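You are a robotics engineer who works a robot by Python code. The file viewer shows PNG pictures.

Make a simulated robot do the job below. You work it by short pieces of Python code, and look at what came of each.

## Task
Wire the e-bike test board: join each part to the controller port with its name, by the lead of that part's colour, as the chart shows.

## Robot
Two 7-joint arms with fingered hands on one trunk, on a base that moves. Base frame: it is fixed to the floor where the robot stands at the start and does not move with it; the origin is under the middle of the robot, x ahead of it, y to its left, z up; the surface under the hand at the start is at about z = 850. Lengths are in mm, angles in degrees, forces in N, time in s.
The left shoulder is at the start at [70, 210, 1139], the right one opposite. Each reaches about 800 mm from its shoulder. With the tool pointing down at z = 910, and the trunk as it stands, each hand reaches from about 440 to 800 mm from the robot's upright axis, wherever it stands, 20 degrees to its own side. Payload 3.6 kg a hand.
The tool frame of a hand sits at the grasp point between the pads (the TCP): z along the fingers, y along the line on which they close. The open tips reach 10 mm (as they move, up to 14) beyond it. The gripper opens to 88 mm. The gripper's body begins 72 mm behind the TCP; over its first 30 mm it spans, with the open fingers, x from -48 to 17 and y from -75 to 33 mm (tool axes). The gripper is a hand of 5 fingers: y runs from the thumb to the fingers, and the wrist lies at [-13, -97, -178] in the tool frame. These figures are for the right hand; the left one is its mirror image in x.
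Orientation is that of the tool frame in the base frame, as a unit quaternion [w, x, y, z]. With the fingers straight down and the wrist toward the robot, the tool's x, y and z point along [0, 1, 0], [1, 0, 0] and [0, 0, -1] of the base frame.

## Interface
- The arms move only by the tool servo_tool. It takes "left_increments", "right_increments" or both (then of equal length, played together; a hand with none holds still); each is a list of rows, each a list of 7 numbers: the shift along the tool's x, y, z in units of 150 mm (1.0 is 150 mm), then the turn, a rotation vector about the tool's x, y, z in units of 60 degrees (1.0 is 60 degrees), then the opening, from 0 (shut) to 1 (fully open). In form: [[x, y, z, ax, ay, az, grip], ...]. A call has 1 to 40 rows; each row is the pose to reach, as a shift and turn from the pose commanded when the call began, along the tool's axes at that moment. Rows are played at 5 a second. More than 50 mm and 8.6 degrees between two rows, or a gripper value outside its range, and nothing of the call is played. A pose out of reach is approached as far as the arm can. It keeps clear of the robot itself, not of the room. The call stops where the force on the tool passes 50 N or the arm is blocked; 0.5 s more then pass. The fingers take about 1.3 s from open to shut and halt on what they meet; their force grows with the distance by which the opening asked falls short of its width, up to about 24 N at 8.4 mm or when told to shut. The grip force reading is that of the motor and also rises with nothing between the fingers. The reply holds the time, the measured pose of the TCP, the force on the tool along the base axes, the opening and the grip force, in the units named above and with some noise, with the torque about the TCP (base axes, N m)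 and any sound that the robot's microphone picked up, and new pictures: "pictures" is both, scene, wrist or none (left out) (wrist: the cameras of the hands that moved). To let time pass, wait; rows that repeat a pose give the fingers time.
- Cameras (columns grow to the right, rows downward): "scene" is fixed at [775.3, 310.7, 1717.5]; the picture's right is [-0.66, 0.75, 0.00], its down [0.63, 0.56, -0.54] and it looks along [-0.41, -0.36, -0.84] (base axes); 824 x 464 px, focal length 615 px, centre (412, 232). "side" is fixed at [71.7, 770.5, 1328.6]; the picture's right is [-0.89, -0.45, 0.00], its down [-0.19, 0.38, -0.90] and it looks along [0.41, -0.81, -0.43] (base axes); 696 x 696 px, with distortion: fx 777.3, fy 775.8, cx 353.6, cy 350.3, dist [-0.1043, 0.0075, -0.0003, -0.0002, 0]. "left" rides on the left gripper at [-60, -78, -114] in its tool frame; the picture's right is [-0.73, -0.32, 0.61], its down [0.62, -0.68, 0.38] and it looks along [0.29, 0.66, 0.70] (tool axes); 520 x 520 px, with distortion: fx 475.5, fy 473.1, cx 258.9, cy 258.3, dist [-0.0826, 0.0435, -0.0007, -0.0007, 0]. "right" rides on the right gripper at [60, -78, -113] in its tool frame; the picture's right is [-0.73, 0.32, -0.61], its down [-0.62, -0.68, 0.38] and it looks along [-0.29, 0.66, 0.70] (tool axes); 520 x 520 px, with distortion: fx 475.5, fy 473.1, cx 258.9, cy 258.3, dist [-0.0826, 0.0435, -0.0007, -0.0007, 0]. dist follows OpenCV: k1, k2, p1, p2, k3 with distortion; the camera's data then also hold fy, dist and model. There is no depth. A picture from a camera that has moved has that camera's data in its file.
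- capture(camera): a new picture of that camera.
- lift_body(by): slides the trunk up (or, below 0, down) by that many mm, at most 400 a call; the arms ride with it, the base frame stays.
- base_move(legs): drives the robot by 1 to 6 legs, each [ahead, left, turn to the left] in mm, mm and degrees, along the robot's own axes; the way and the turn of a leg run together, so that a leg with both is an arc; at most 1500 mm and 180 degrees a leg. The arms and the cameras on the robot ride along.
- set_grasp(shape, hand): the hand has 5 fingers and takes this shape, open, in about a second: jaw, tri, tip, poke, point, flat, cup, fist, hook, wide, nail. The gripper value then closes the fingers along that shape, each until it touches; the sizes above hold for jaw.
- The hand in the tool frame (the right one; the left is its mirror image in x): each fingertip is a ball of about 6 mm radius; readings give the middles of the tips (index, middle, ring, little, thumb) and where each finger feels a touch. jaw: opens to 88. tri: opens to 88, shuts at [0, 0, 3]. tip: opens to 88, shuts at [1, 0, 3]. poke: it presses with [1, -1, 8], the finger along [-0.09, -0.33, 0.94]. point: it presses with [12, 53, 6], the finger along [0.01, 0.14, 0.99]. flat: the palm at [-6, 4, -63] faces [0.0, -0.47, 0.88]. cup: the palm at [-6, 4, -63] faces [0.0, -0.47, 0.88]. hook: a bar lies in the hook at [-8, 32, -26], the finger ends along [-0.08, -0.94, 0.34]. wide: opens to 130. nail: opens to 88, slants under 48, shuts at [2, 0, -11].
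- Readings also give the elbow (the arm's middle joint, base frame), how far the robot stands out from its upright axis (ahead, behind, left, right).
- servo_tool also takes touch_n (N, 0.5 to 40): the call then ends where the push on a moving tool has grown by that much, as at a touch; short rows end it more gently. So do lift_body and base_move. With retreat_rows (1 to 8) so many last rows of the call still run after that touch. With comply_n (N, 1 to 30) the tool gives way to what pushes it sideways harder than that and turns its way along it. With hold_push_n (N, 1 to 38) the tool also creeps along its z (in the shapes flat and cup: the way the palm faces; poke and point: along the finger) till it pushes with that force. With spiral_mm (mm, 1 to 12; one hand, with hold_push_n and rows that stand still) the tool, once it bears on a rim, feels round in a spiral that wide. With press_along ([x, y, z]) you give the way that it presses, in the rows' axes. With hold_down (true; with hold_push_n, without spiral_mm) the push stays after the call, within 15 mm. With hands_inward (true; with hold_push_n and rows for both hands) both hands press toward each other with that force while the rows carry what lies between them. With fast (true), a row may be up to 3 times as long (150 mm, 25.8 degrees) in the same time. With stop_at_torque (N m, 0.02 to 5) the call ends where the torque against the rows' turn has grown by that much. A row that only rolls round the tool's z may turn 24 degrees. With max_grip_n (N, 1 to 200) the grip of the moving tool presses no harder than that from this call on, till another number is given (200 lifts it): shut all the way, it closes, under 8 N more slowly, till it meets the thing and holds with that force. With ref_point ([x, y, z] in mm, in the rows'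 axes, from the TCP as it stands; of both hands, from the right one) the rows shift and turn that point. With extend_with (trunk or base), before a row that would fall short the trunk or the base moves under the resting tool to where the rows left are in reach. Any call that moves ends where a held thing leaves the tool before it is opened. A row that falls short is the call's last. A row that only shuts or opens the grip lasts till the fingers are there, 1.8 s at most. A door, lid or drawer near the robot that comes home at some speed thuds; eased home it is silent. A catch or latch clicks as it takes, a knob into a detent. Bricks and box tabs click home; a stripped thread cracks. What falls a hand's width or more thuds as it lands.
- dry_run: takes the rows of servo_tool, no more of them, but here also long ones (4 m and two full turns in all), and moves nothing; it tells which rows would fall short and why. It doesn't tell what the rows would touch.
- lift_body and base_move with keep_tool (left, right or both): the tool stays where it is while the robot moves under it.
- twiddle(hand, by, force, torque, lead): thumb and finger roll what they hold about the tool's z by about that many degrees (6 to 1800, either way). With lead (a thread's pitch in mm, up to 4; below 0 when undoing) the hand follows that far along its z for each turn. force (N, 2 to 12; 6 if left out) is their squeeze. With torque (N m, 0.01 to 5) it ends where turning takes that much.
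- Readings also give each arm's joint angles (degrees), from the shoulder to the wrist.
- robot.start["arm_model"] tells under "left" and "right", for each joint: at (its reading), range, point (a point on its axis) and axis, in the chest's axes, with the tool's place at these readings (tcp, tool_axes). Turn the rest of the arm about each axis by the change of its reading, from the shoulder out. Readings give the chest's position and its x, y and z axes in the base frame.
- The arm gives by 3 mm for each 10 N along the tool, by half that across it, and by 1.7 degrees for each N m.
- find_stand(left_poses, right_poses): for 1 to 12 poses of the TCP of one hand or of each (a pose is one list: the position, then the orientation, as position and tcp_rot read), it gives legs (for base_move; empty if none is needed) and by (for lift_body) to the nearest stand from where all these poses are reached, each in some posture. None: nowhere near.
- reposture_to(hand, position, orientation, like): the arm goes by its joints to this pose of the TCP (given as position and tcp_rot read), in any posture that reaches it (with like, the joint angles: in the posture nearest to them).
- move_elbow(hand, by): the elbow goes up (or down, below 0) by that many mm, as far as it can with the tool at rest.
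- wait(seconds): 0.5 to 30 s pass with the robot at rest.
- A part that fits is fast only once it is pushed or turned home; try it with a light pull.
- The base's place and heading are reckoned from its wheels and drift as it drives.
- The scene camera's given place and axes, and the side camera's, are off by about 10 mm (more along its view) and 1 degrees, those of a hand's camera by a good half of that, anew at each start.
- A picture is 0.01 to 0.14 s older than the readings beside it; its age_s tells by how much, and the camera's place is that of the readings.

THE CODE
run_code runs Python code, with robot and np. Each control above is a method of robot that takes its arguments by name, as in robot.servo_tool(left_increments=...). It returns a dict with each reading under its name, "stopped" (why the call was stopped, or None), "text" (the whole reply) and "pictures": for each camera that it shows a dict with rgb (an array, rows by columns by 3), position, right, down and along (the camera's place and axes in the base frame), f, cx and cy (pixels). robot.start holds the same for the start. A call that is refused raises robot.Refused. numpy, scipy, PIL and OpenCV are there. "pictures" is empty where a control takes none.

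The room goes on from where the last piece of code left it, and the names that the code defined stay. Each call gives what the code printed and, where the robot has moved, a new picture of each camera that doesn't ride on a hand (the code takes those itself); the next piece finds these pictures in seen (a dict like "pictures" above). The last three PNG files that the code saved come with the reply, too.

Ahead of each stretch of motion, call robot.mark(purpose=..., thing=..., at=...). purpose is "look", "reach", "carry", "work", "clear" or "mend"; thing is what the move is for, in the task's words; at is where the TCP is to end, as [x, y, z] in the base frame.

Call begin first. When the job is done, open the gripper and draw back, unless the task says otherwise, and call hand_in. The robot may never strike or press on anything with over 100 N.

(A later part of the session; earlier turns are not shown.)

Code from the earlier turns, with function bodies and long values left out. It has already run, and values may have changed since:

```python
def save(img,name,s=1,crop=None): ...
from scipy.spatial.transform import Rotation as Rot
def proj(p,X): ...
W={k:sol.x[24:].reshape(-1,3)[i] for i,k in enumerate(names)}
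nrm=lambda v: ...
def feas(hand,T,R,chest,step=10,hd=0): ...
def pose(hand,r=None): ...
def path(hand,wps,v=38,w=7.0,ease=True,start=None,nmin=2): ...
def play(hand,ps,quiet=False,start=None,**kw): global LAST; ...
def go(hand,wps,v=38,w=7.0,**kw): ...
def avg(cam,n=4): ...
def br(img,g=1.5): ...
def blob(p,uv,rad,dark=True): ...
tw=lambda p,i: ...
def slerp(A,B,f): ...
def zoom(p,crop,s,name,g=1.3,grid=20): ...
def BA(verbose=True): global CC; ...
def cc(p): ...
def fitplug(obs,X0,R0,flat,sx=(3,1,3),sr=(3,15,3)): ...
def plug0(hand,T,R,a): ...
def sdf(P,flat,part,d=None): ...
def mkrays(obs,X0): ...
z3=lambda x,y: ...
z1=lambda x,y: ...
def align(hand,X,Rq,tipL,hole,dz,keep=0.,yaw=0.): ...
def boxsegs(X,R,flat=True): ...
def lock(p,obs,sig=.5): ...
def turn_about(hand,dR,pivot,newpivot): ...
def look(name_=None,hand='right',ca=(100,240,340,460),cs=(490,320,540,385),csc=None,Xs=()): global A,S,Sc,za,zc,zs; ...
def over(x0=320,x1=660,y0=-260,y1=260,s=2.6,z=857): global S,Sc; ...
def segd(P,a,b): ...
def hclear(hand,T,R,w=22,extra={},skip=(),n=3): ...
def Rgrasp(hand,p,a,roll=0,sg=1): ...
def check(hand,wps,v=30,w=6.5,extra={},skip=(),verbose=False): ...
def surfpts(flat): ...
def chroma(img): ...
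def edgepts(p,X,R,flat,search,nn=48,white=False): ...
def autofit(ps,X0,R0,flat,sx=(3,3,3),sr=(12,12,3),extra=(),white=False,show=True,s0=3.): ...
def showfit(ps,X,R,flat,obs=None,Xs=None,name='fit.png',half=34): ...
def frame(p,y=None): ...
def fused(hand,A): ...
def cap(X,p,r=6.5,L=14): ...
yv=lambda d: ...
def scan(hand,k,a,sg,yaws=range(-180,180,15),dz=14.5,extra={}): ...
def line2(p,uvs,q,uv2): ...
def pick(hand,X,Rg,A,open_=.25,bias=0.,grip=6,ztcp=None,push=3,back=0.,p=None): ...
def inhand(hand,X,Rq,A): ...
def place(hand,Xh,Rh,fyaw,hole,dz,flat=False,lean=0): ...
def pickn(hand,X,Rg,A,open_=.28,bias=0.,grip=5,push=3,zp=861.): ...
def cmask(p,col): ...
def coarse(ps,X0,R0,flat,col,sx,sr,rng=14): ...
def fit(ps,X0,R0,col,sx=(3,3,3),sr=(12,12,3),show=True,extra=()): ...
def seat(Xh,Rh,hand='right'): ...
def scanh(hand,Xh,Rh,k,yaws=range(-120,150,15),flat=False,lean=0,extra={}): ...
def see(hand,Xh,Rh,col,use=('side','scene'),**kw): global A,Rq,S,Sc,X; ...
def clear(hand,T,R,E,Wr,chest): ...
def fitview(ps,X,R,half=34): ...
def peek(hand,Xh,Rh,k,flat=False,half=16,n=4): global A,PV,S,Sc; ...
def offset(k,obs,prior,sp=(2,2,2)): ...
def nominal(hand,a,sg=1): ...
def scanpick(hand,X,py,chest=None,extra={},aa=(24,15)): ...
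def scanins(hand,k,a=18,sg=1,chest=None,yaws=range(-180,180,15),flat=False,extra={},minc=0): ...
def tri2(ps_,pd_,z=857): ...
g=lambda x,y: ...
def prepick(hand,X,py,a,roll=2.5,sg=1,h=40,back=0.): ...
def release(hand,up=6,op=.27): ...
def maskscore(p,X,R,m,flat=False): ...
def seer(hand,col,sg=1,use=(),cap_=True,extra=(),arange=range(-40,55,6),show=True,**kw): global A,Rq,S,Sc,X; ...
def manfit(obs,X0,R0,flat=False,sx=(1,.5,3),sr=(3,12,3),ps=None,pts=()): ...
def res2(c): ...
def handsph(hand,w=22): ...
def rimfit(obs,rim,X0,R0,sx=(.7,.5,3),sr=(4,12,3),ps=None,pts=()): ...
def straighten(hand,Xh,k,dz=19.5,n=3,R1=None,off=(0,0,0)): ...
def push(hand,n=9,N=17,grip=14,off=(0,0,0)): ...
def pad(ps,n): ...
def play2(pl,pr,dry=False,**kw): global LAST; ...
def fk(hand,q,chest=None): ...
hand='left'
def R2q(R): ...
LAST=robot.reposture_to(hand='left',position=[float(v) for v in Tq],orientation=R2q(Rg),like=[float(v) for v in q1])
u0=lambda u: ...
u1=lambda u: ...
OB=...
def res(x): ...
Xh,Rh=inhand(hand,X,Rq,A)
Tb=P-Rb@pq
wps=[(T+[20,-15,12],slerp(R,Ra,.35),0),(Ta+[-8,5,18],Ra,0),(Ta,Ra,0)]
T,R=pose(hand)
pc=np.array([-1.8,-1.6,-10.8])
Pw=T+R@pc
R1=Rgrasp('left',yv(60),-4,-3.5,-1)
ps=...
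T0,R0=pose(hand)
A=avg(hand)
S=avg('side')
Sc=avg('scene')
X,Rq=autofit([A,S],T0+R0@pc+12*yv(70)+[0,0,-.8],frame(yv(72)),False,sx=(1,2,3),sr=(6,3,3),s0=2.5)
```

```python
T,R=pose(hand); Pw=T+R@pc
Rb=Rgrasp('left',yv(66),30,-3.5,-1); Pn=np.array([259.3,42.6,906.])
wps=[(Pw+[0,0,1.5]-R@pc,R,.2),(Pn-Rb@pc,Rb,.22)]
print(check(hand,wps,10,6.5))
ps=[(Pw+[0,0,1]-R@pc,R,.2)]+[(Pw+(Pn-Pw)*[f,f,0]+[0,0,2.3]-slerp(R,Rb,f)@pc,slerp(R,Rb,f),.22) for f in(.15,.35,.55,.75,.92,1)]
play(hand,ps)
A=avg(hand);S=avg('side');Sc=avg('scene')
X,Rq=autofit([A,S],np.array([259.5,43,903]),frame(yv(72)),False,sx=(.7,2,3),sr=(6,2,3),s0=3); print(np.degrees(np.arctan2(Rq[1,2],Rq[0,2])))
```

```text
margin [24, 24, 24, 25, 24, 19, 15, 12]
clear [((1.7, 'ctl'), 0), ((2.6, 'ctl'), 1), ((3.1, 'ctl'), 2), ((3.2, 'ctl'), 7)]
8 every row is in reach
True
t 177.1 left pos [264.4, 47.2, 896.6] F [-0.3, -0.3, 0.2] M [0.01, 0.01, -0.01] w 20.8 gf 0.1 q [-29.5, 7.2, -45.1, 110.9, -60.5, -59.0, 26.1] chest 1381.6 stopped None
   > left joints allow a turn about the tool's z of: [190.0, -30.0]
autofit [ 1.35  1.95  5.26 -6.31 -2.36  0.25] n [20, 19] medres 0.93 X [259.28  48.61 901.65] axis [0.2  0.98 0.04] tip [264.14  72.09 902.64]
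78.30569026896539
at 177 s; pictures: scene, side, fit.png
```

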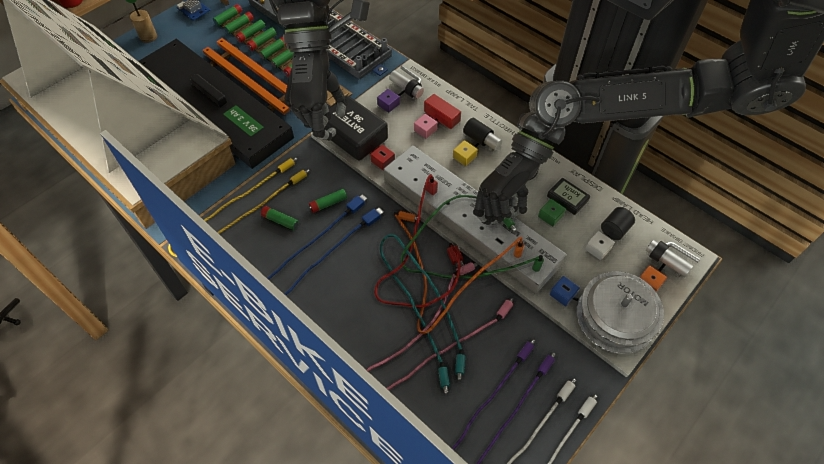

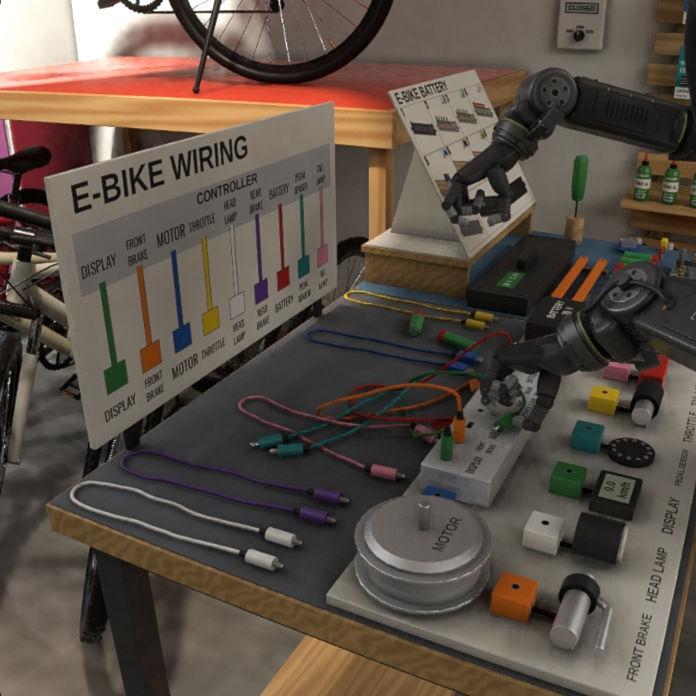

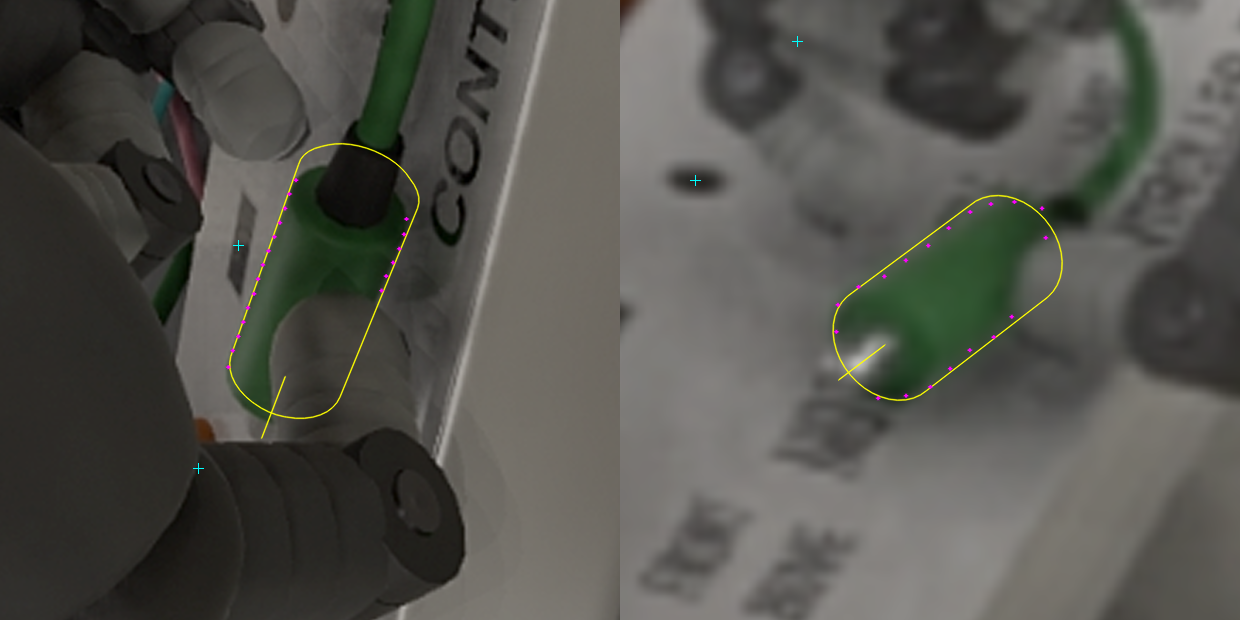

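```python
Rb=Rgrasp('left',yv(73),28,-3.5,-1); Pn=np.array([259.6,49,905.])
print(feas(hand,Pn-Rb@pc,Rb,LAST['chest position'],6)[0])
T,R=pose(hand)
play(hand,[((T+Pn-Rb@pc)/2,slerp(R,Rb,.5),.22),(Pn-Rb@pc,Rb,.22)],quiet=True)
T0,R0=pose(hand)
play(hand,[(T0,R0,.22)]*3+[(T0,R0,0)],hold_push_n=3,press_along=list(R0.T@[0,0,-1]),max_grip_n=5)
T0,R0=pose(hand); print(T0+R0@pc,LAST['left_fingertips'])
A=avg(hand);S=avg('side');Sc=avg('scene')
X,Rq=autofit([A,S],T0+R0@pc+3*yv(76)+[0,0,-.8],frame(yv(76)),False,sx=(.7,2,3),sr=(6,2,3),s0=3); print(np.degrees(np.arctan2(Rq[1,2],Rq[0,2])))
Xh,Rh=inhand(hand,X,Rq,A); seat(Xh,Rh,hand); print(Xh,Rh[:,2])
```

```text
10.258733653249067
t 179.6 left pos [263.3, 56.0, 893.9] F [-0.3, -0.3, 2.7] M [0.01, 0.03, -0.02] w 10.3 gf 4.1 q [-28.1, 7.4, -45.5, 110.6, -59.8, -63.9, 32.2] chest 1381.6 stopped None
   > left_mean force: [0.07, 0.02, 1.53]
   > left_touch: [[-2.7, 4.4, -11.0], -, -, -, [-3.3, -8.8, -9.1]]
   > right_mean force: [-0.01, -0.06, -0.13]
   > left joints allow a turn about the tool's z of: [200.0, -30.0]
[259.34  50.26 902.49] [[-2.3, 8.9, -11.0], [7.5, -3.2, -41.9], [20.8, -6.1, -48.5], [30.6, -7.1, -53.8], [-0.9, -12.5, -12.2]]
autofit [-0.4  -1.04 -2.32  5.78  1.59  0.16] n [33, 18] medres 0.58 X [260.52  50.67 902.09] axis [ 0.34  0.94 -0.03] tip [268.64  73.24 901.42]
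70.21822341940234
a 29.6 tips along pin [-0.81 -1.24] plug axis beyond tips [0.63 1.77]
[ -1.37  -0.62 -10.05] [0.87 0.05 0.49]
at 180 s; pictures: scene, side, fit.png
```

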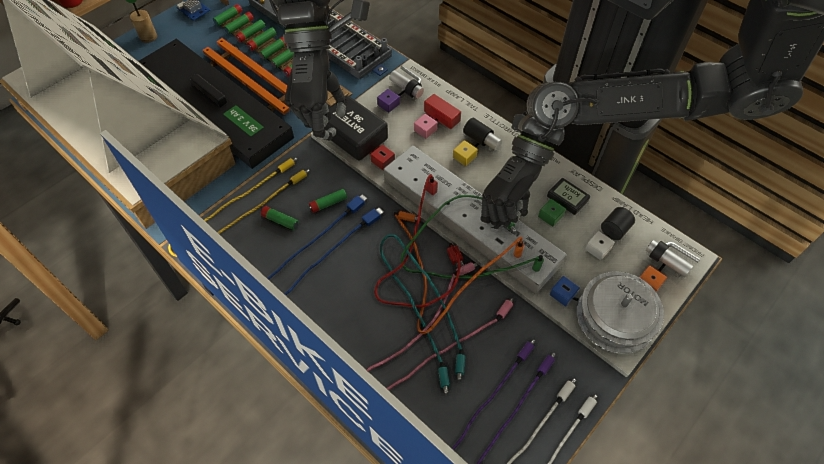

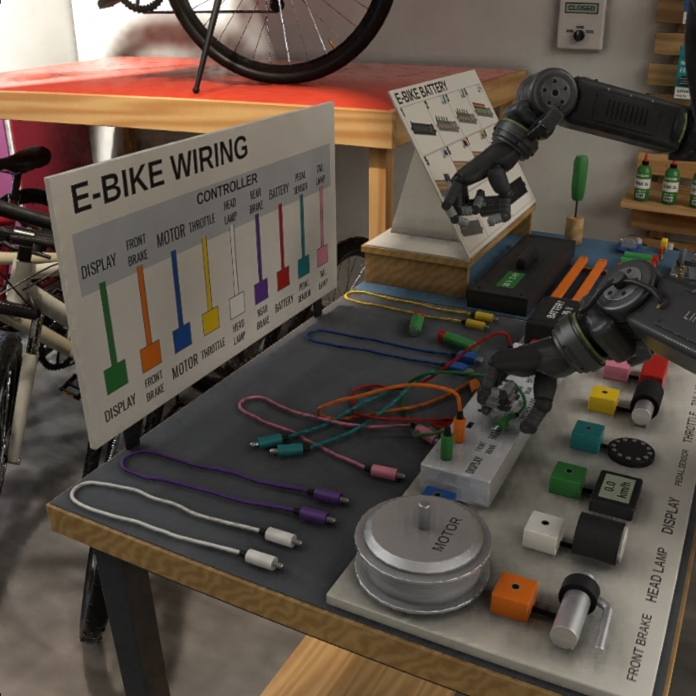

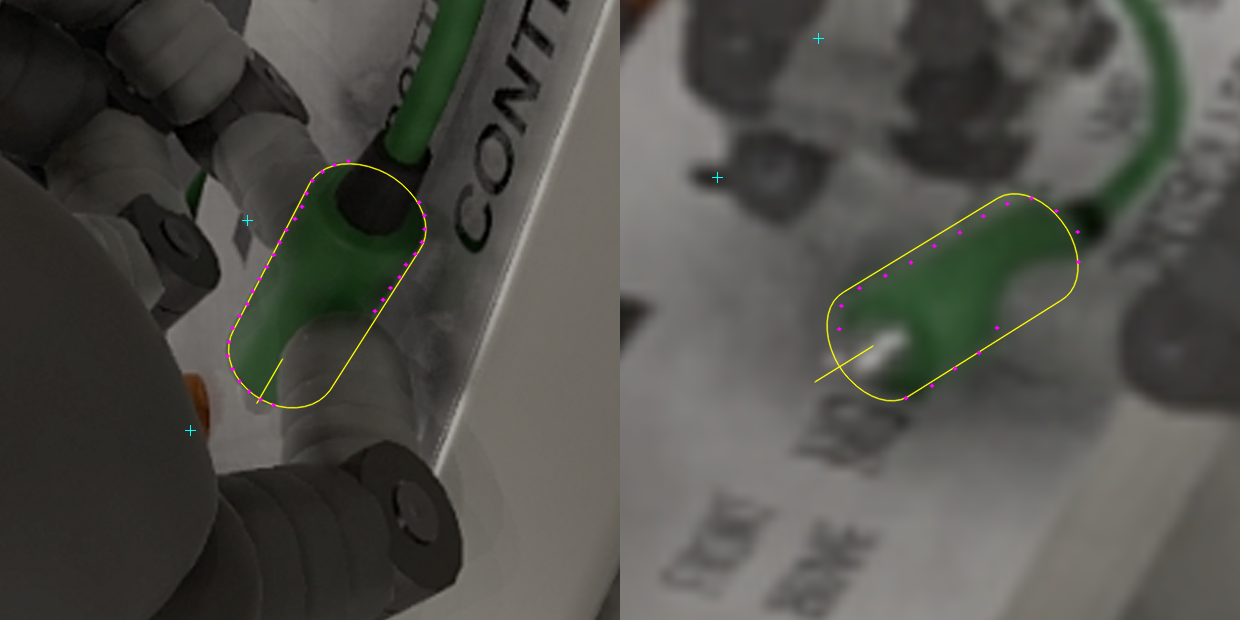

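```python
k='p_green'
Ti,Ri=place(hand,Xh,Rh,-112,W[k],12,lean=3)
T,R=pose(hand)
print(hclear(hand,Ti-[0,0,24],Ri,12,{},(k,),3))
wps=[(T+[0,0,14],R,0),(T+[-12,5,42],slerp(R,Ri,.3),0),(Ti+[18,-8,36],slerp(R,Ri,.8),0),(Ti+[0,0,10],Ri,0),(Ti,Ri,0)]
if check(hand,wps,14,6.5):
    robot.mark(purpose='carry',thing='second green plug',at=list(Ti))
    go(hand,wps,14,6.5,max_grip_n=8)
    print(LAST['left_fingertips'])
    A=avg(hand);S=avg('side');Sc=avg('scene')
    showfit([A,S,Sc],A['T']+A['R']@Xh,A['R']@Rh,False); save(br(A['rgb']),'a.png',2.0)
```

```text
[(5.6, 'board'), (9.7, 'ctl'), (11.1, 'p_white')]
margin [9, 10, 13, 17, 15, 13, 11, 10, 10, 10, 12, 13, 17, 22, 28, 32, 33]
clear [((6.4, 'ctl'), 0), ((16.2, 'p_green'), 16), ((16.6, 'ctl'), 1), ((18.9, 'p_green'), 15)]
17 every row is in reach
t 183.7 left pos [174.9, 80.5, 913.6] F [0.1, 0.7, 0.0] M [-0.02, -0.03, -0.03] w 8.0 gf 3.6 q [6.3, 60.6, -84.5, 110.7, 50.3, 13.6, 39.9] chest 1381.8 stopped None
   > left_touch: [[-3.7, 4.5, -10.2], -, -, -, [-0.5, -8.1, -9.7]]
   > left joints allow a turn about the tool's z of: [290.0, -10.0]
[[-3.1, 8.8, -10.1], [6.7, -2.0, -46.2], [20.1, -4.6, -53.6], [30.9, -5.8, -56.7], [-2.1, -13.7, -12.0]]
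at 184 s; pictures: scene, side, fit.png, a.png
```

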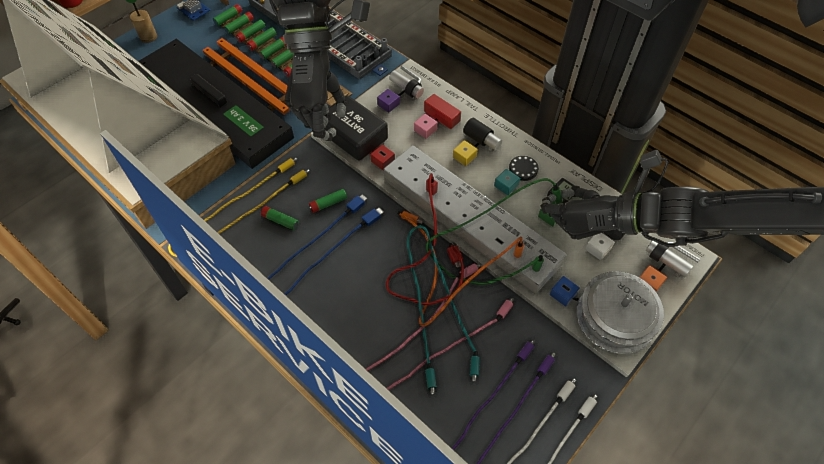

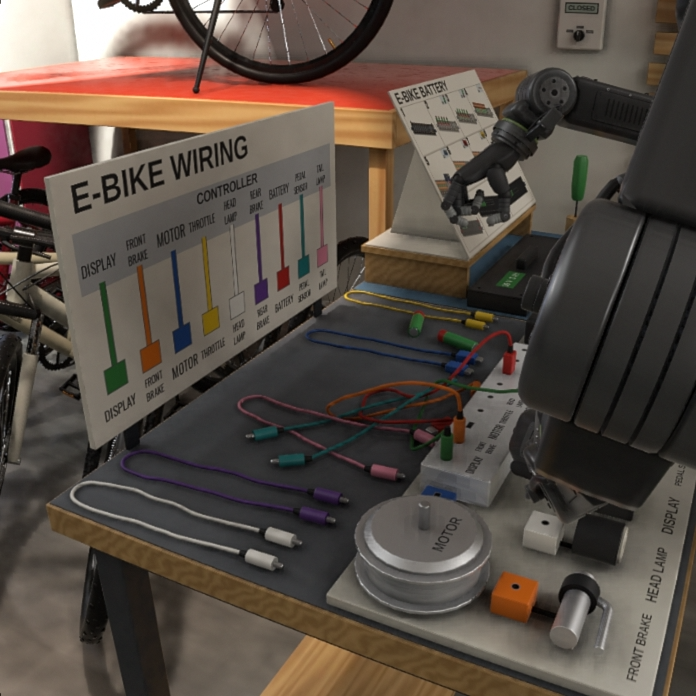

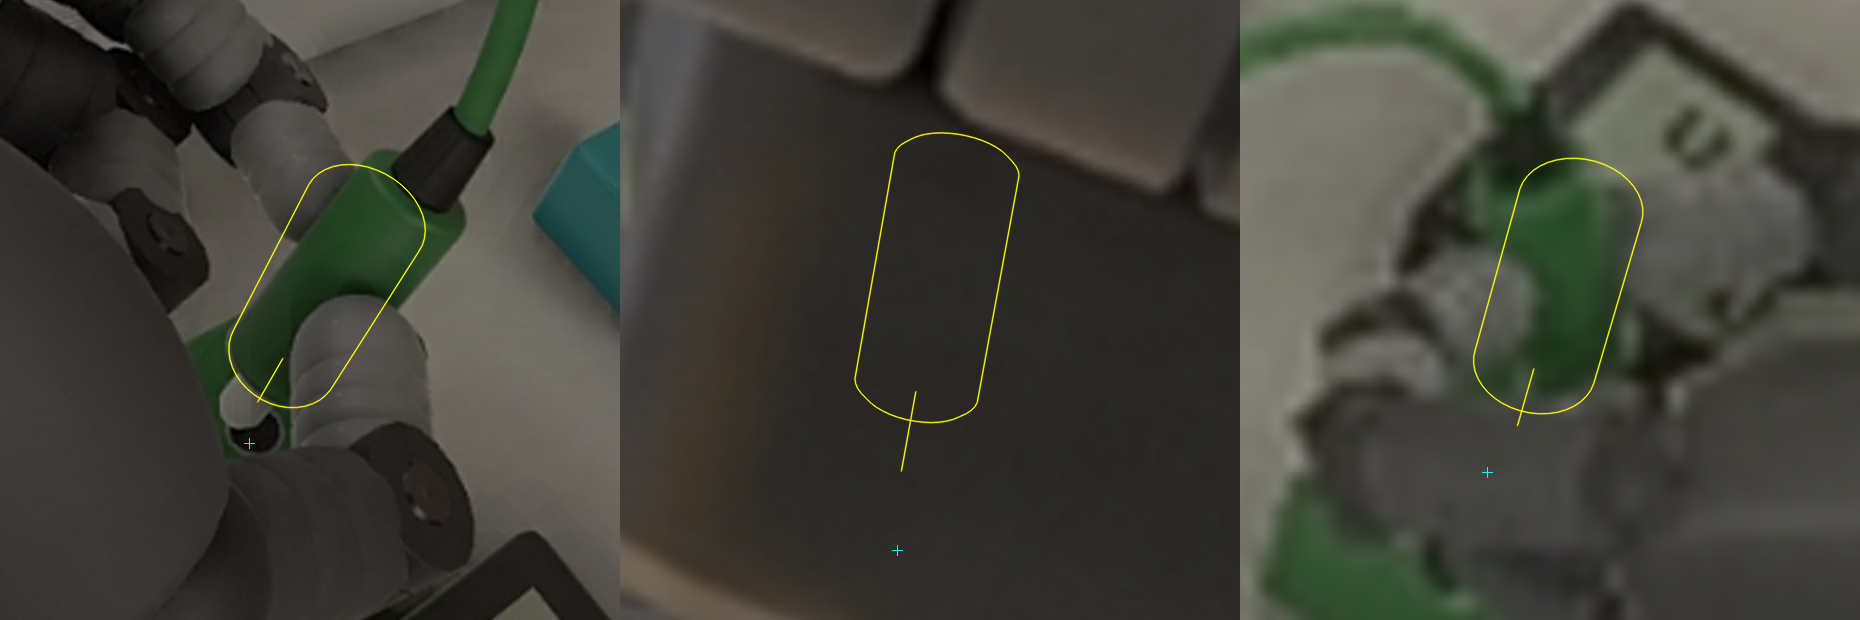

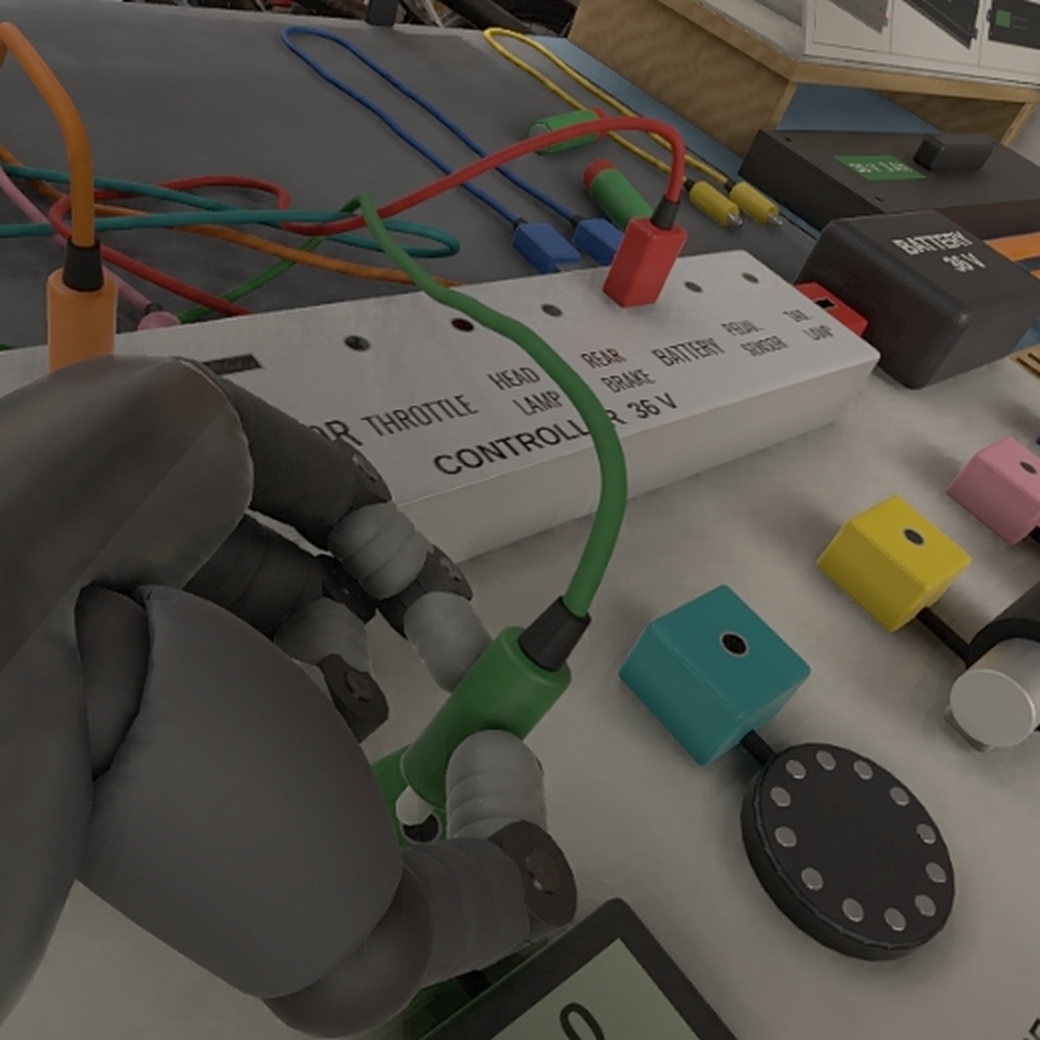

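```python
def autolock(p,names,sig=.5,rad=None):
    obs={}
    for k_ in names:
        u=proj(cc(p),W[k_]); d=np.linalg.norm(W[k_]-p['position']); r=int(round(5.0*p['f']/d)) if rad is None else rad
        obs[k_]=blob(p,u,max(3,r)); print(k_,(obs[k_]-u).round(1),end=' ')
    lock(p,obs,sig); return obs
A.pop('e',None)
obs=autolock(A,['p_teal','p_yellow','p_pink','c_yellow','c_white','c_purple','c_teal','c_pink'])
print(proj(cc(A),W['p_green'])*2)
f0,f1,f2=fitview([A,S,Sc],A['T']+A['R']@Xh,A['R']@Rh)
Z=zoom(A,(170,280,320,440),6,'a.png',1.6)
```

```text
p_teal [ 0.4 -2.4] p_yellow [ 0.4 -1.5] p_pink [ 0.6 -0.7] c_yellow [ 2.5 -2.2] c_white [ 4.6 -6. ] c_purple [ 1.6 -1.6] c_teal [ 1.3 -1.5] c_pink [ 1.3 -1.1] lock [-0.92  1.01 -0.93  0.14 -0.    0.35] [ 1.11 -0.9   0.68 -0.25  0.09 -0.22  0.13 -2.12 -4.62  6.46  0.97 -1.38  0.8  -0.46  0.6  -0.61]
[419.89 824.68]
at 184 s; pictures: a.png
```

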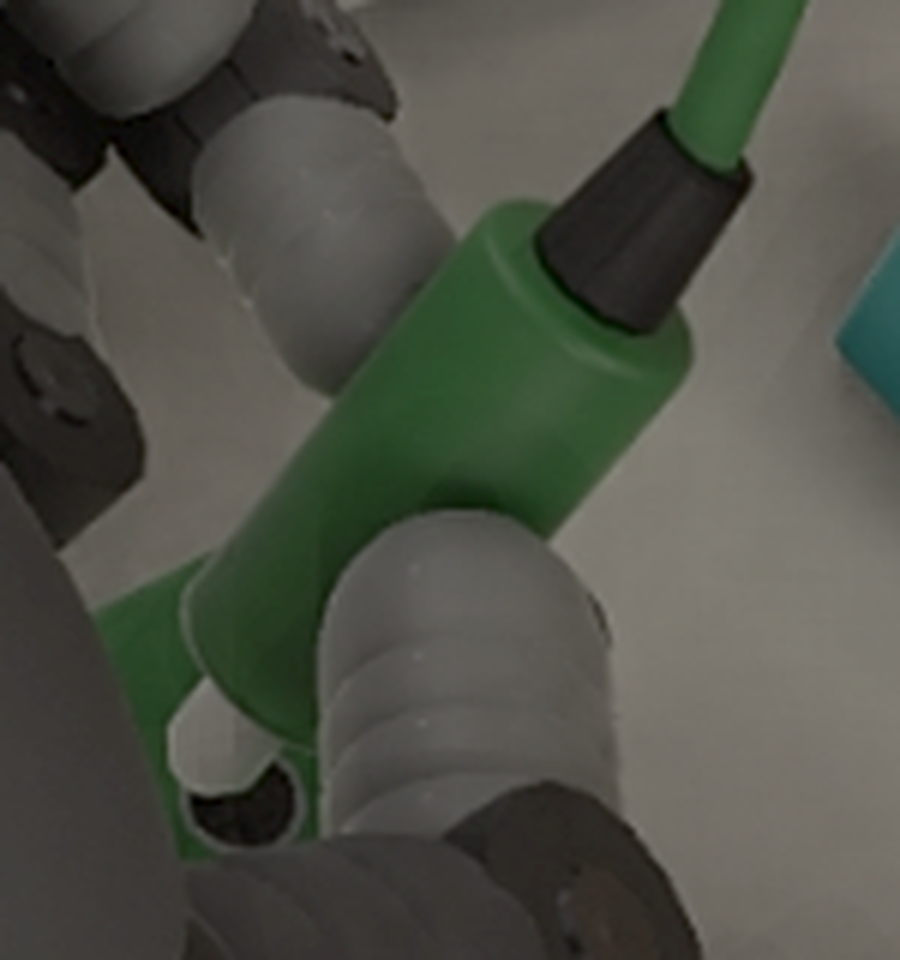

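```python
obs.pop('c_white'); obs['p_green']=np.array(Z(244,800)); A.pop('e',None); lock(A,obs)
OB.append((dict(A),[(W[k_],u,.6) for k_,u in obs.items()])); OB[-1][0].pop('e')
a_=np.radians(12); Rh0=frame([np.cos(a_),0.03,np.sin(a_)],np.array([0,1.,0])); Xh0=np.array([-2.4,-2.2,-10.6])+0*Rh0[:,2]
X,Rq=manfit([(A,'b',[Z(*u) for u in[(455,240),(400,312),(335,398),(260,495),(195,577),(180,615),(197,665),(250,725),(300,748),(550,540),(620,460),(685,382),(694,350),(680,312),(520,197),(490,205)]]),(A,'p',[Z(*u) for u in[(168,720),(190,693),(168,765),(195,792),(240,793),(268,765)]])],A['T']+A['R']@Xh0,A['R']@Rh0,sx=(1,.7,4),sr=(6,15,3),ps=[A,Sc],pts=[(Sc,f2(1527,135),-19,.7)])
Xh,Rh=inhand(hand,X,Rq,A); seat(Xh,Rh,hand); print(Xh,Rh[:,2],'lean',np.degrees(np.arccos(-Rq[2,2])),'ball-hole',X+21.3*Rq[:,2]-W[k])
```

```text
lock [-0.58  0.86 -1.14  0.08  0.05  0.16] [ 0.91 -0.17  0.44 -0.18 -0.13 -0.6  -0.65  0.06  0.07  0.05 -0.09  0.42 -0.28  0.04 -0.5   0.54]
manfit [-1.35  0.55  0.22  5.89 -1.2   0.01] res [ 0.4  0.1 -0.4 -0.6 -0.3  1.1 -0.  -0.  -0.7 -0.2  0.2  0.   0.3 -0.5  0.3 -0.3  0.1 -0.5  0.1 -0.1 -0.  -0.4  1.4  0.1] X [175.87  87.01 920.73] axis [ 0.01  0.35 -0.94] tip [176.02  95.41 898.25]
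a 13.2 tips along pin [-1.56  0.62] plug axis beyond tips [0.53 2.99]
[-2.48 -1.65 -9.23] [ 0.97 -0.07  0.23] lean 20.510257274991712 ball-hole [-1.19  7.14 15.64]
at 184 s; pictures: fit.png
```

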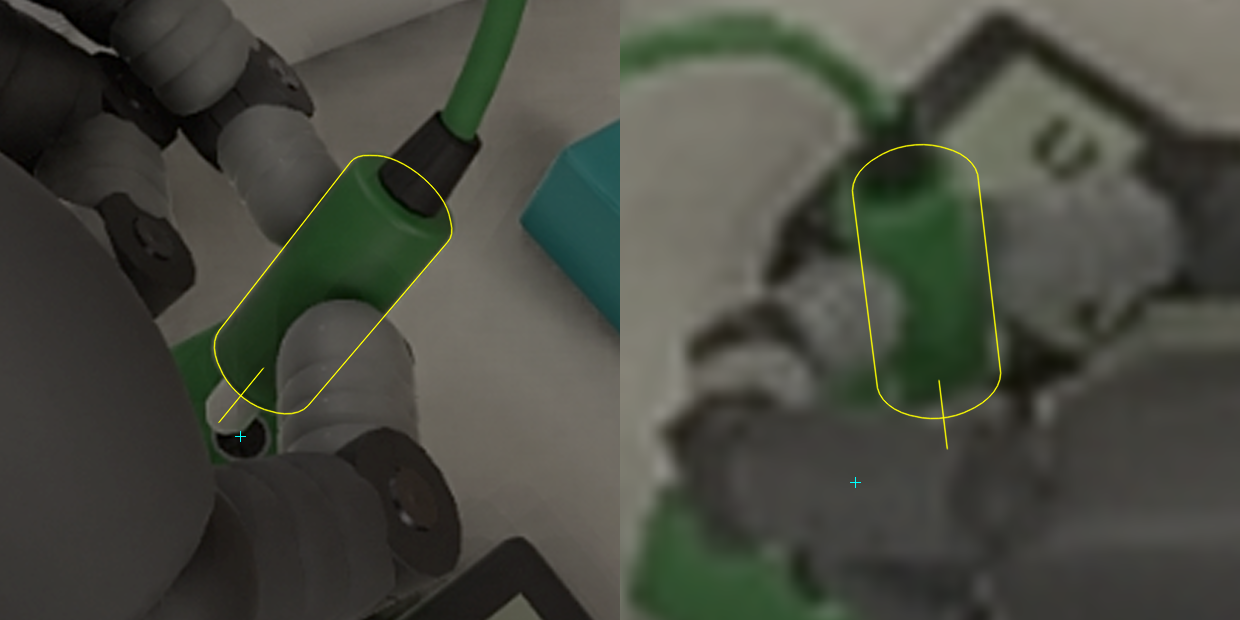

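```python
T,R=pose(hand); ball=X+21.3*Rq[:,2]; d=nrm(ball-cc(A)['position']); print(d)
Te=T+(W[k]+[0,0,1]-ball); print('entry',hclear(hand,Te,R,10,{},(),4))
yl=nrm(R[:,1]*[1,1,0])
for dp in(0,6,12):
    R1=Rot.from_rotvec(-yl*np.radians(dp)).as_matrix()@R
    for dz in(19.5,14.4,11):
        T1=W[k]+[0,0,dz]-R1@Xh; print(dp,np.degrees(np.arcsin(-R1[2,2])).round(),dz,hclear(hand,T1,R1,10,{},(),3),int(feas(hand,T1,R1,LAST['chest position'],8)[0]))
print(R[:,1])
```

```text
[ 0.28 -0.45 -0.85]
entry [(3.0, 'p_green'), (8.6, 'ctl'), (14.0, 'board'), (19.5, 'hl')]
0 33.0 19.5 [(5.6, 'p_green'), (8.2, 'ctl'), (12.6, 'board')] 37
0 33.0 14.4 [(3.1, 'p_green'), (7.5, 'board'), (7.9, 'ctl')] 38
0 33.0 11 [(2.1, 'p_green'), (4.1, 'board'), (7.9, 'ctl')] 39
6 27.0 19.5 [(2.8, 'p_green'), (8.2, 'ctl'), (8.4, 'board')] 34
6 27.0 14.4 [(1.3, 'p_green'), (3.3, 'board'), (4.1, 'hl')] 29
6 27.0 11 [(-0.1, 'board'), (0.3, 'p_green'), (1.1, 'hl')] 26
12 21.0 19.5 [(-0.4, 'hl'), (0.1, 'p_green'), (2.7, 'p_white')] 17
12 21.0 14.4 [(-4.7, 'hl'), (-1.1, 'p_white'), (-0.5, 'board')] 12
12 21.0 11 [(-7.3, 'hl'), (-3.9, 'board'), (-3.5, 'p_white')] 9
[ 0.94 -0.34 -0.04]
at 184 s; pictures: none, as the robot has not moved
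```

```python
robot.mark(purpose='work',thing='green plug into the DISPLAY part',at=[174,79,893])
tgt=W[k]+[0,0,2]-3*d
T,R=fused(hand,A); T1=T+(tgt-ball)
play(hand,path(hand,[(T1,R,0)],v=6,start=(T,R)),start=(T,R))
A=avg(hand); obs=autolock(A,['p_teal','p_yellow','p_pink','c_purple','c_teal','c_pink','c_yellow'])
Z=zoom(A,(170,280,320,440),6,'a.png',1.6)
zi=lambda u:((np.array(u)-[170,280]+.5)*6-.5).round()
print('hole',zi(proj(cc(A),W[k])),'aim',zi(proj(cc(A),W[k]+[0,0,2])),'ball',zi(proj(cc(A),A['T']+A['R']@(Xh+21.3*Rh[:,2]))))
```

```text
t 186.1 left pos [175.5, 73.7, 902.4] F [0.1, 0.2, -0.5] M [0.01, 0.01, 0.0] w 7.9 gf 3.8 q [6.3, 58.2, -84.8, 108.2, 49.9, 13.8, 39.9] chest 1381.8 stopped None
   > left_touch: [[-4.9, 3.8, -9.4], -, -, -, [-1.4, -7.8, -9.2]]
   > left joints allow a turn about the tool's z of: [290.0, -10.0]
p_teal [-0.9 -0.9] p_yellow [-0.9 -0.3] p_pink [ 2.2 -0.6] c_purple [ 0.7 -0.2] c_teal [ 0.5 -0.3] c_pink [ 0.6 -0.1] c_yellow [ 2.  -0.2] lock [ 0.54  0.14 -1.06  0.06  0.2   0.07] [ 1.64  0.12  2.12 -0.21 -3.21  0.59  0.2  -0.04  0.5   0.16  0.46 -0.19 -1.96 -0.26]
hole [182. 765.] aim [190. 747.] ball [201. 735.]
at 186 s; pictures: scene, side, a.png
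```

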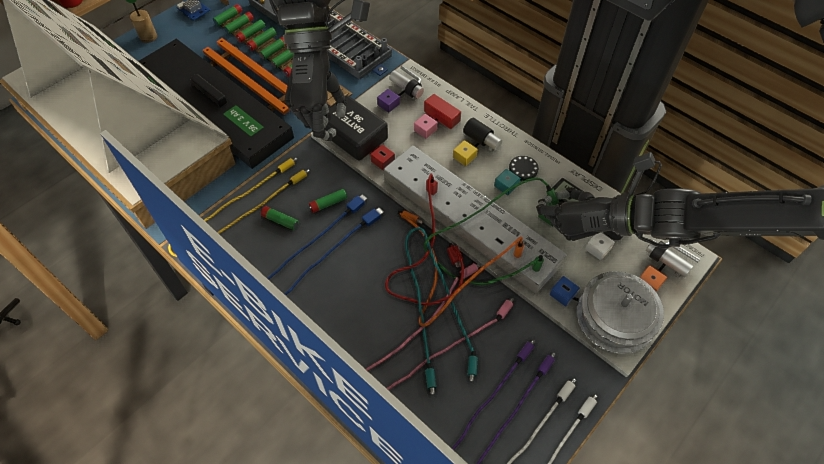

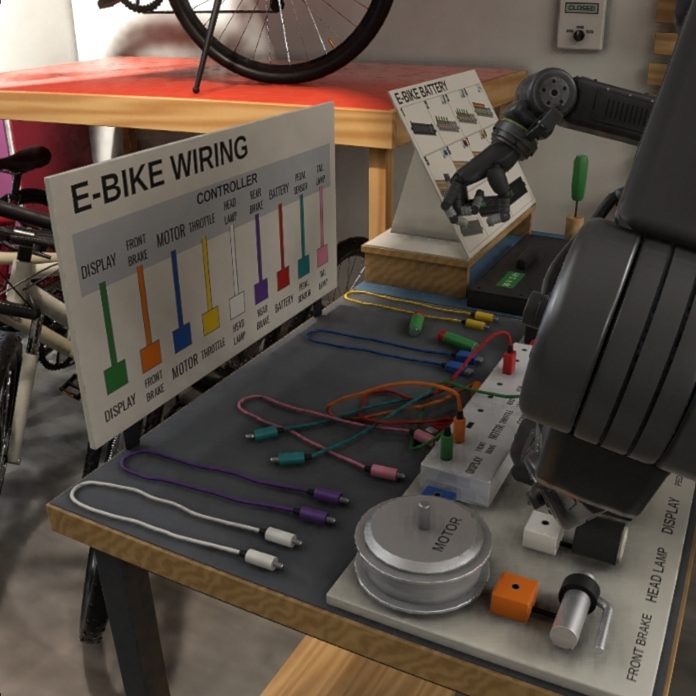

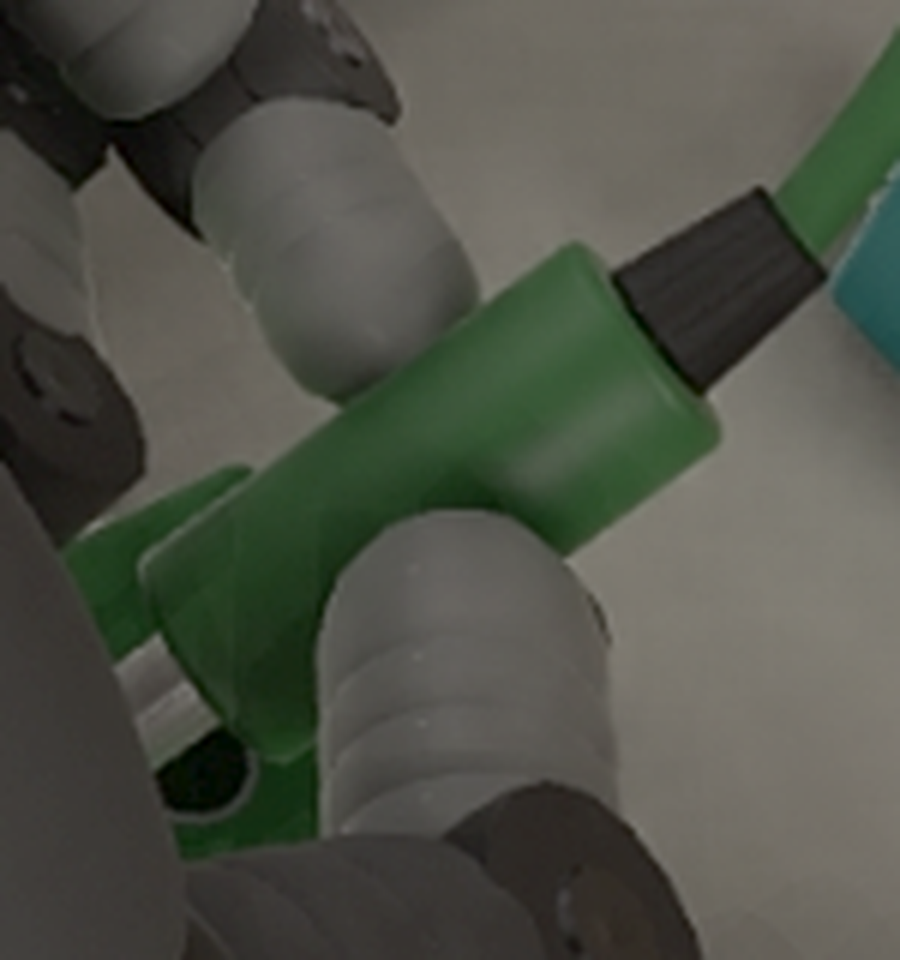

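```python
Aold=A
A=avg(hand,3); Sc=avg('scene',4)
im=np.hstack([br(p['rgb'],1.6)[280:440,170:320] for p in(Aold,A)]); save(im,'a.png',4)
save(br(A['rgb']),'b.png',2.0)
Z2=zoom(Sc,(400,160,600,280),6,'c.png',1.5)
print(LAST['text'])
```

```text
time: 186.1
left_position: [175.5, 73.7, 902.4]
left_tcp_rot: [0.257, 0.714, 0.511, -0.403]
left_force: [0.1, 0.2, -0.5]
left_moment: [0.01, 0.01, 0.0]
left_gripper_width: 7.9
left_grasp_force: 3.8
left_shape: nail
left_fingertips: [[-3.1, 8.8, -10.1], [6.7, -2.0, -46.2], [20.1, -4.6, -53.6], [30.9, -5.8, -56.7], [-2.1, -13.7, -12.0]]
left_touch: [[-4.9, 3.8, -9.4], -, -, -, [-1.4, -7.8, -9.2]]
left_joint angles: [6.3, 58.2, -84.8, 108.2, 49.9, 13.8, 39.9]
left_elbow: [94.6, 454.1, 1195.8]
right_position: [383.7, -193.5, 1039.6]
right_tcp_rot: [-0.158, 0.533, 0.828, 0.078]
right_force: [-0.1, 0.5, 0.3]
right_moment: [-0.03, 0.0, -0.02]
right_gripper_width: 23.0
right_grasp_force: 0.1
right_shape: nail
right_fingertips: [[3.2, 17.3, -10.5], [-7.7, -3.1, -39.6], [-20.9, -6.5, -46.6], [-29.5, -6.6, -51.9], [1.5, -19.5, -10.9]]
right_joint angles: [-7.1, 44.8, -8.0, 125.3, 57.9, -66.3, 10.9]
right_elbow: [70.6, -423.4, 1158.3]
left joints allow a turn about the tool's z of: [290.0, -10.0]
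trunk travel left (down, up): [-918.0, 22.0]
robot x, y, heading: [-2.1, 2.5, 0.0]
stands out: [437.0, 267.0, 523.0, 501.0]
chest position: [1.8, -0.7, 1381.8]
chest axes: [[1.0, 0.0, -0.001], [0.0, 1.0, 0.0], [0.001, 0.0, 1.0]]
at 190 s; pictures: a.png, b.png, c.png
```

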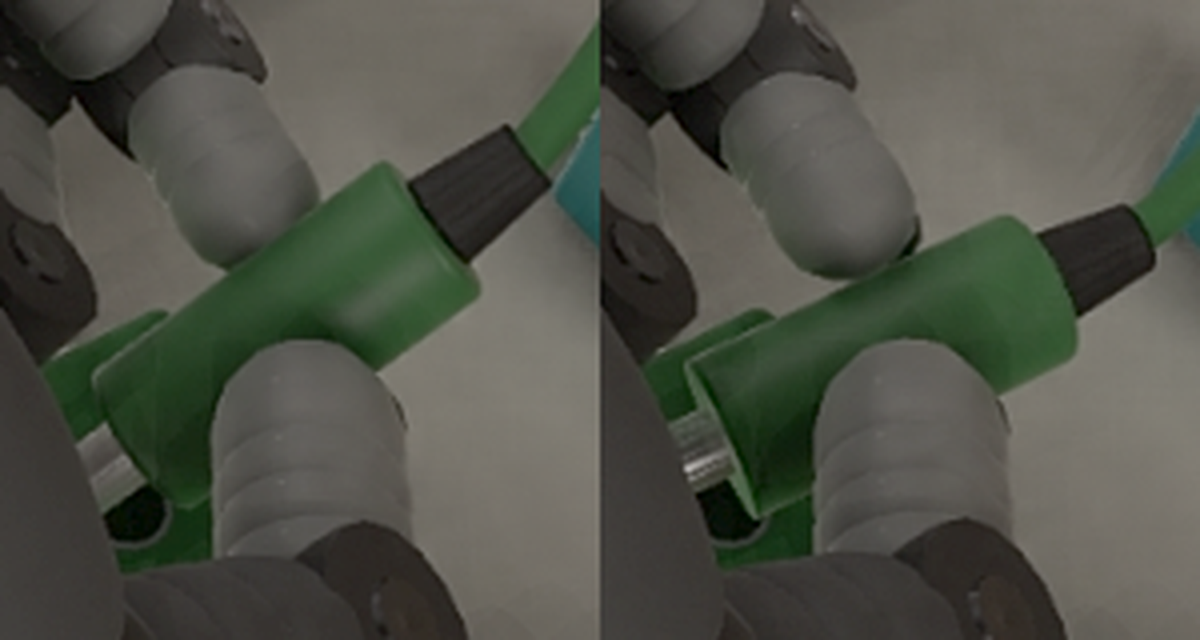

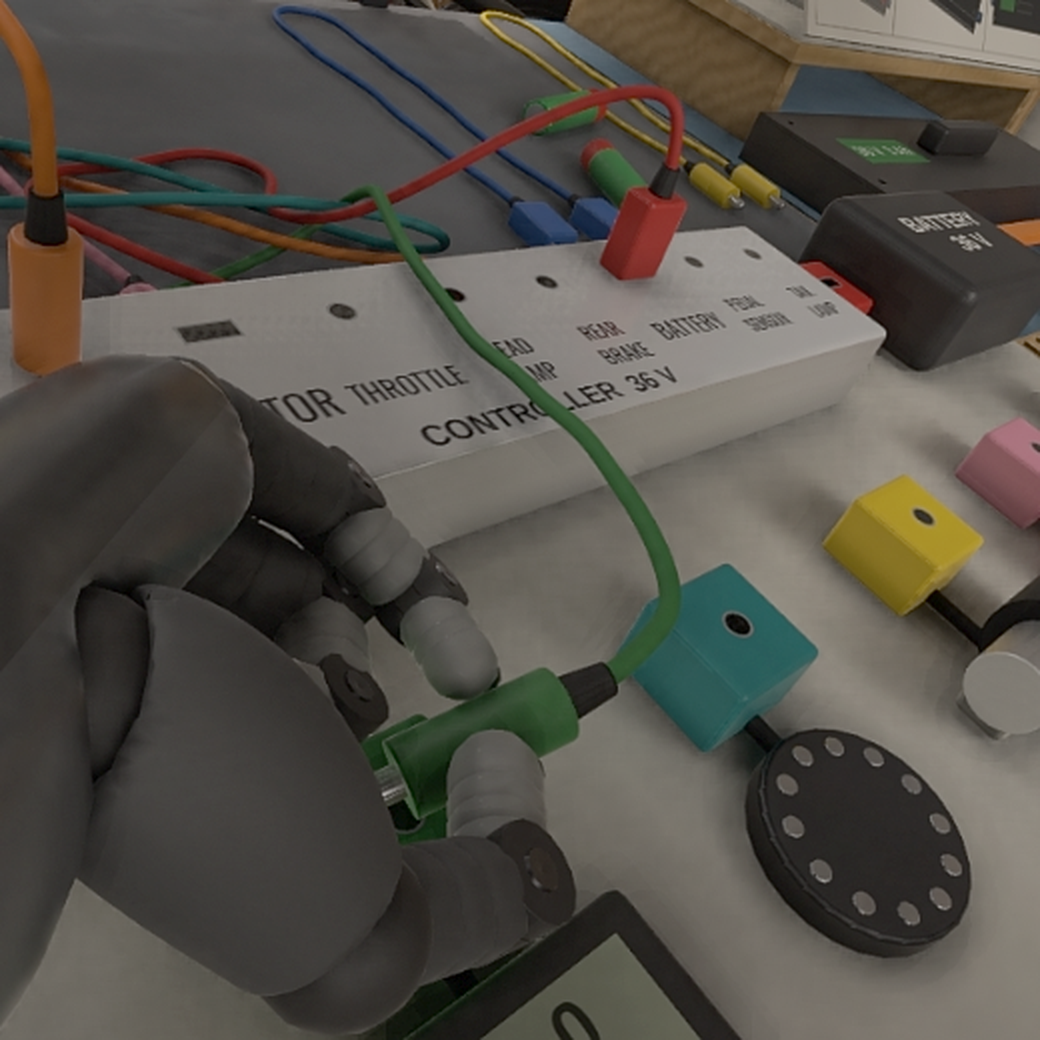

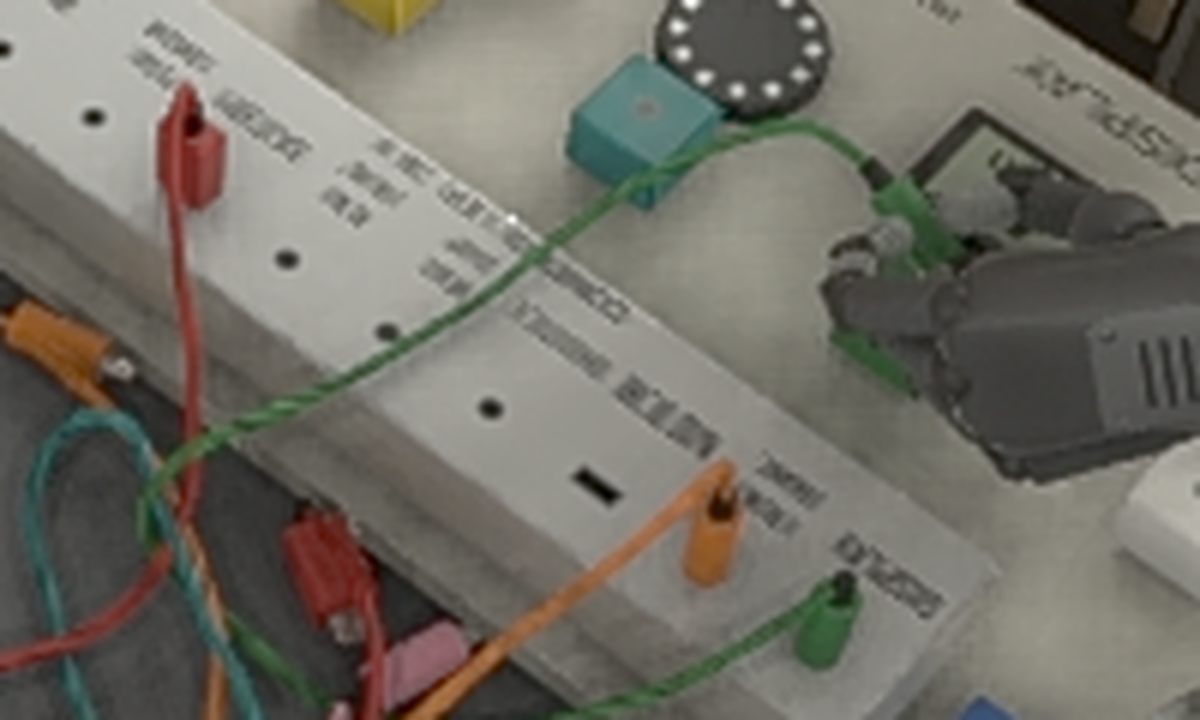

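```python
T,R=pose(hand)
pq=np.array([0.4,-1.5,-6.0]); P=np.array([258,38,903.])
Ra=Rgrasp('left',yv(52),-14,-3.5,-1); Ta=P+[0,0,3]-Ra@pq
wps=[(T+[6,-4,18],slerp(R,Ra,.15),0),(T+[35,-20,26],slerp(R,Ra,.55),0),(Ta+[-6,4,14],Ra,0),(Ta,Ra,0)]
robot.mark(purpose='mend',thing='green plug swung round in the pinch',at=list(Ta))
go(hand,wps,18,7)
print(LAST['left_fingertips'])
A=avg(hand,2);S=avg('side',3)
T,R=pose(hand); showfit([A,S],T+R@pq,frame(yv(52)),False,half=45)
```

```text
t 190.9 left pos [195.9, 59.1, 924.2] F [0.2, 0.7, -0.1] M [-0.03, -0.01, 0.02] w 0.1 gf 2.1 q [-18.5, 52.0, -48.7, 119.9, 44.7, -15.0, 22.7] chest 1381.8 stopped stopped in row 5 (left hand): the held thing left the tool; the commanded pose is now the measured one
   > left joints allow a turn about the tool's z of: [10.0, -70.0]
   > stopped in row 5 (left hand): the held thing left the tool; the commanded pose is now the measured one
[[-3.1, 3.9, -11.7], [6.7, -4.8, -40.5], [21.5, -5.7, -47.4], [29.8, -6.7, -52.2], [-1.6, -6.0, -12.5]]
at 191 s; pictures: scene, side, fit.png
```

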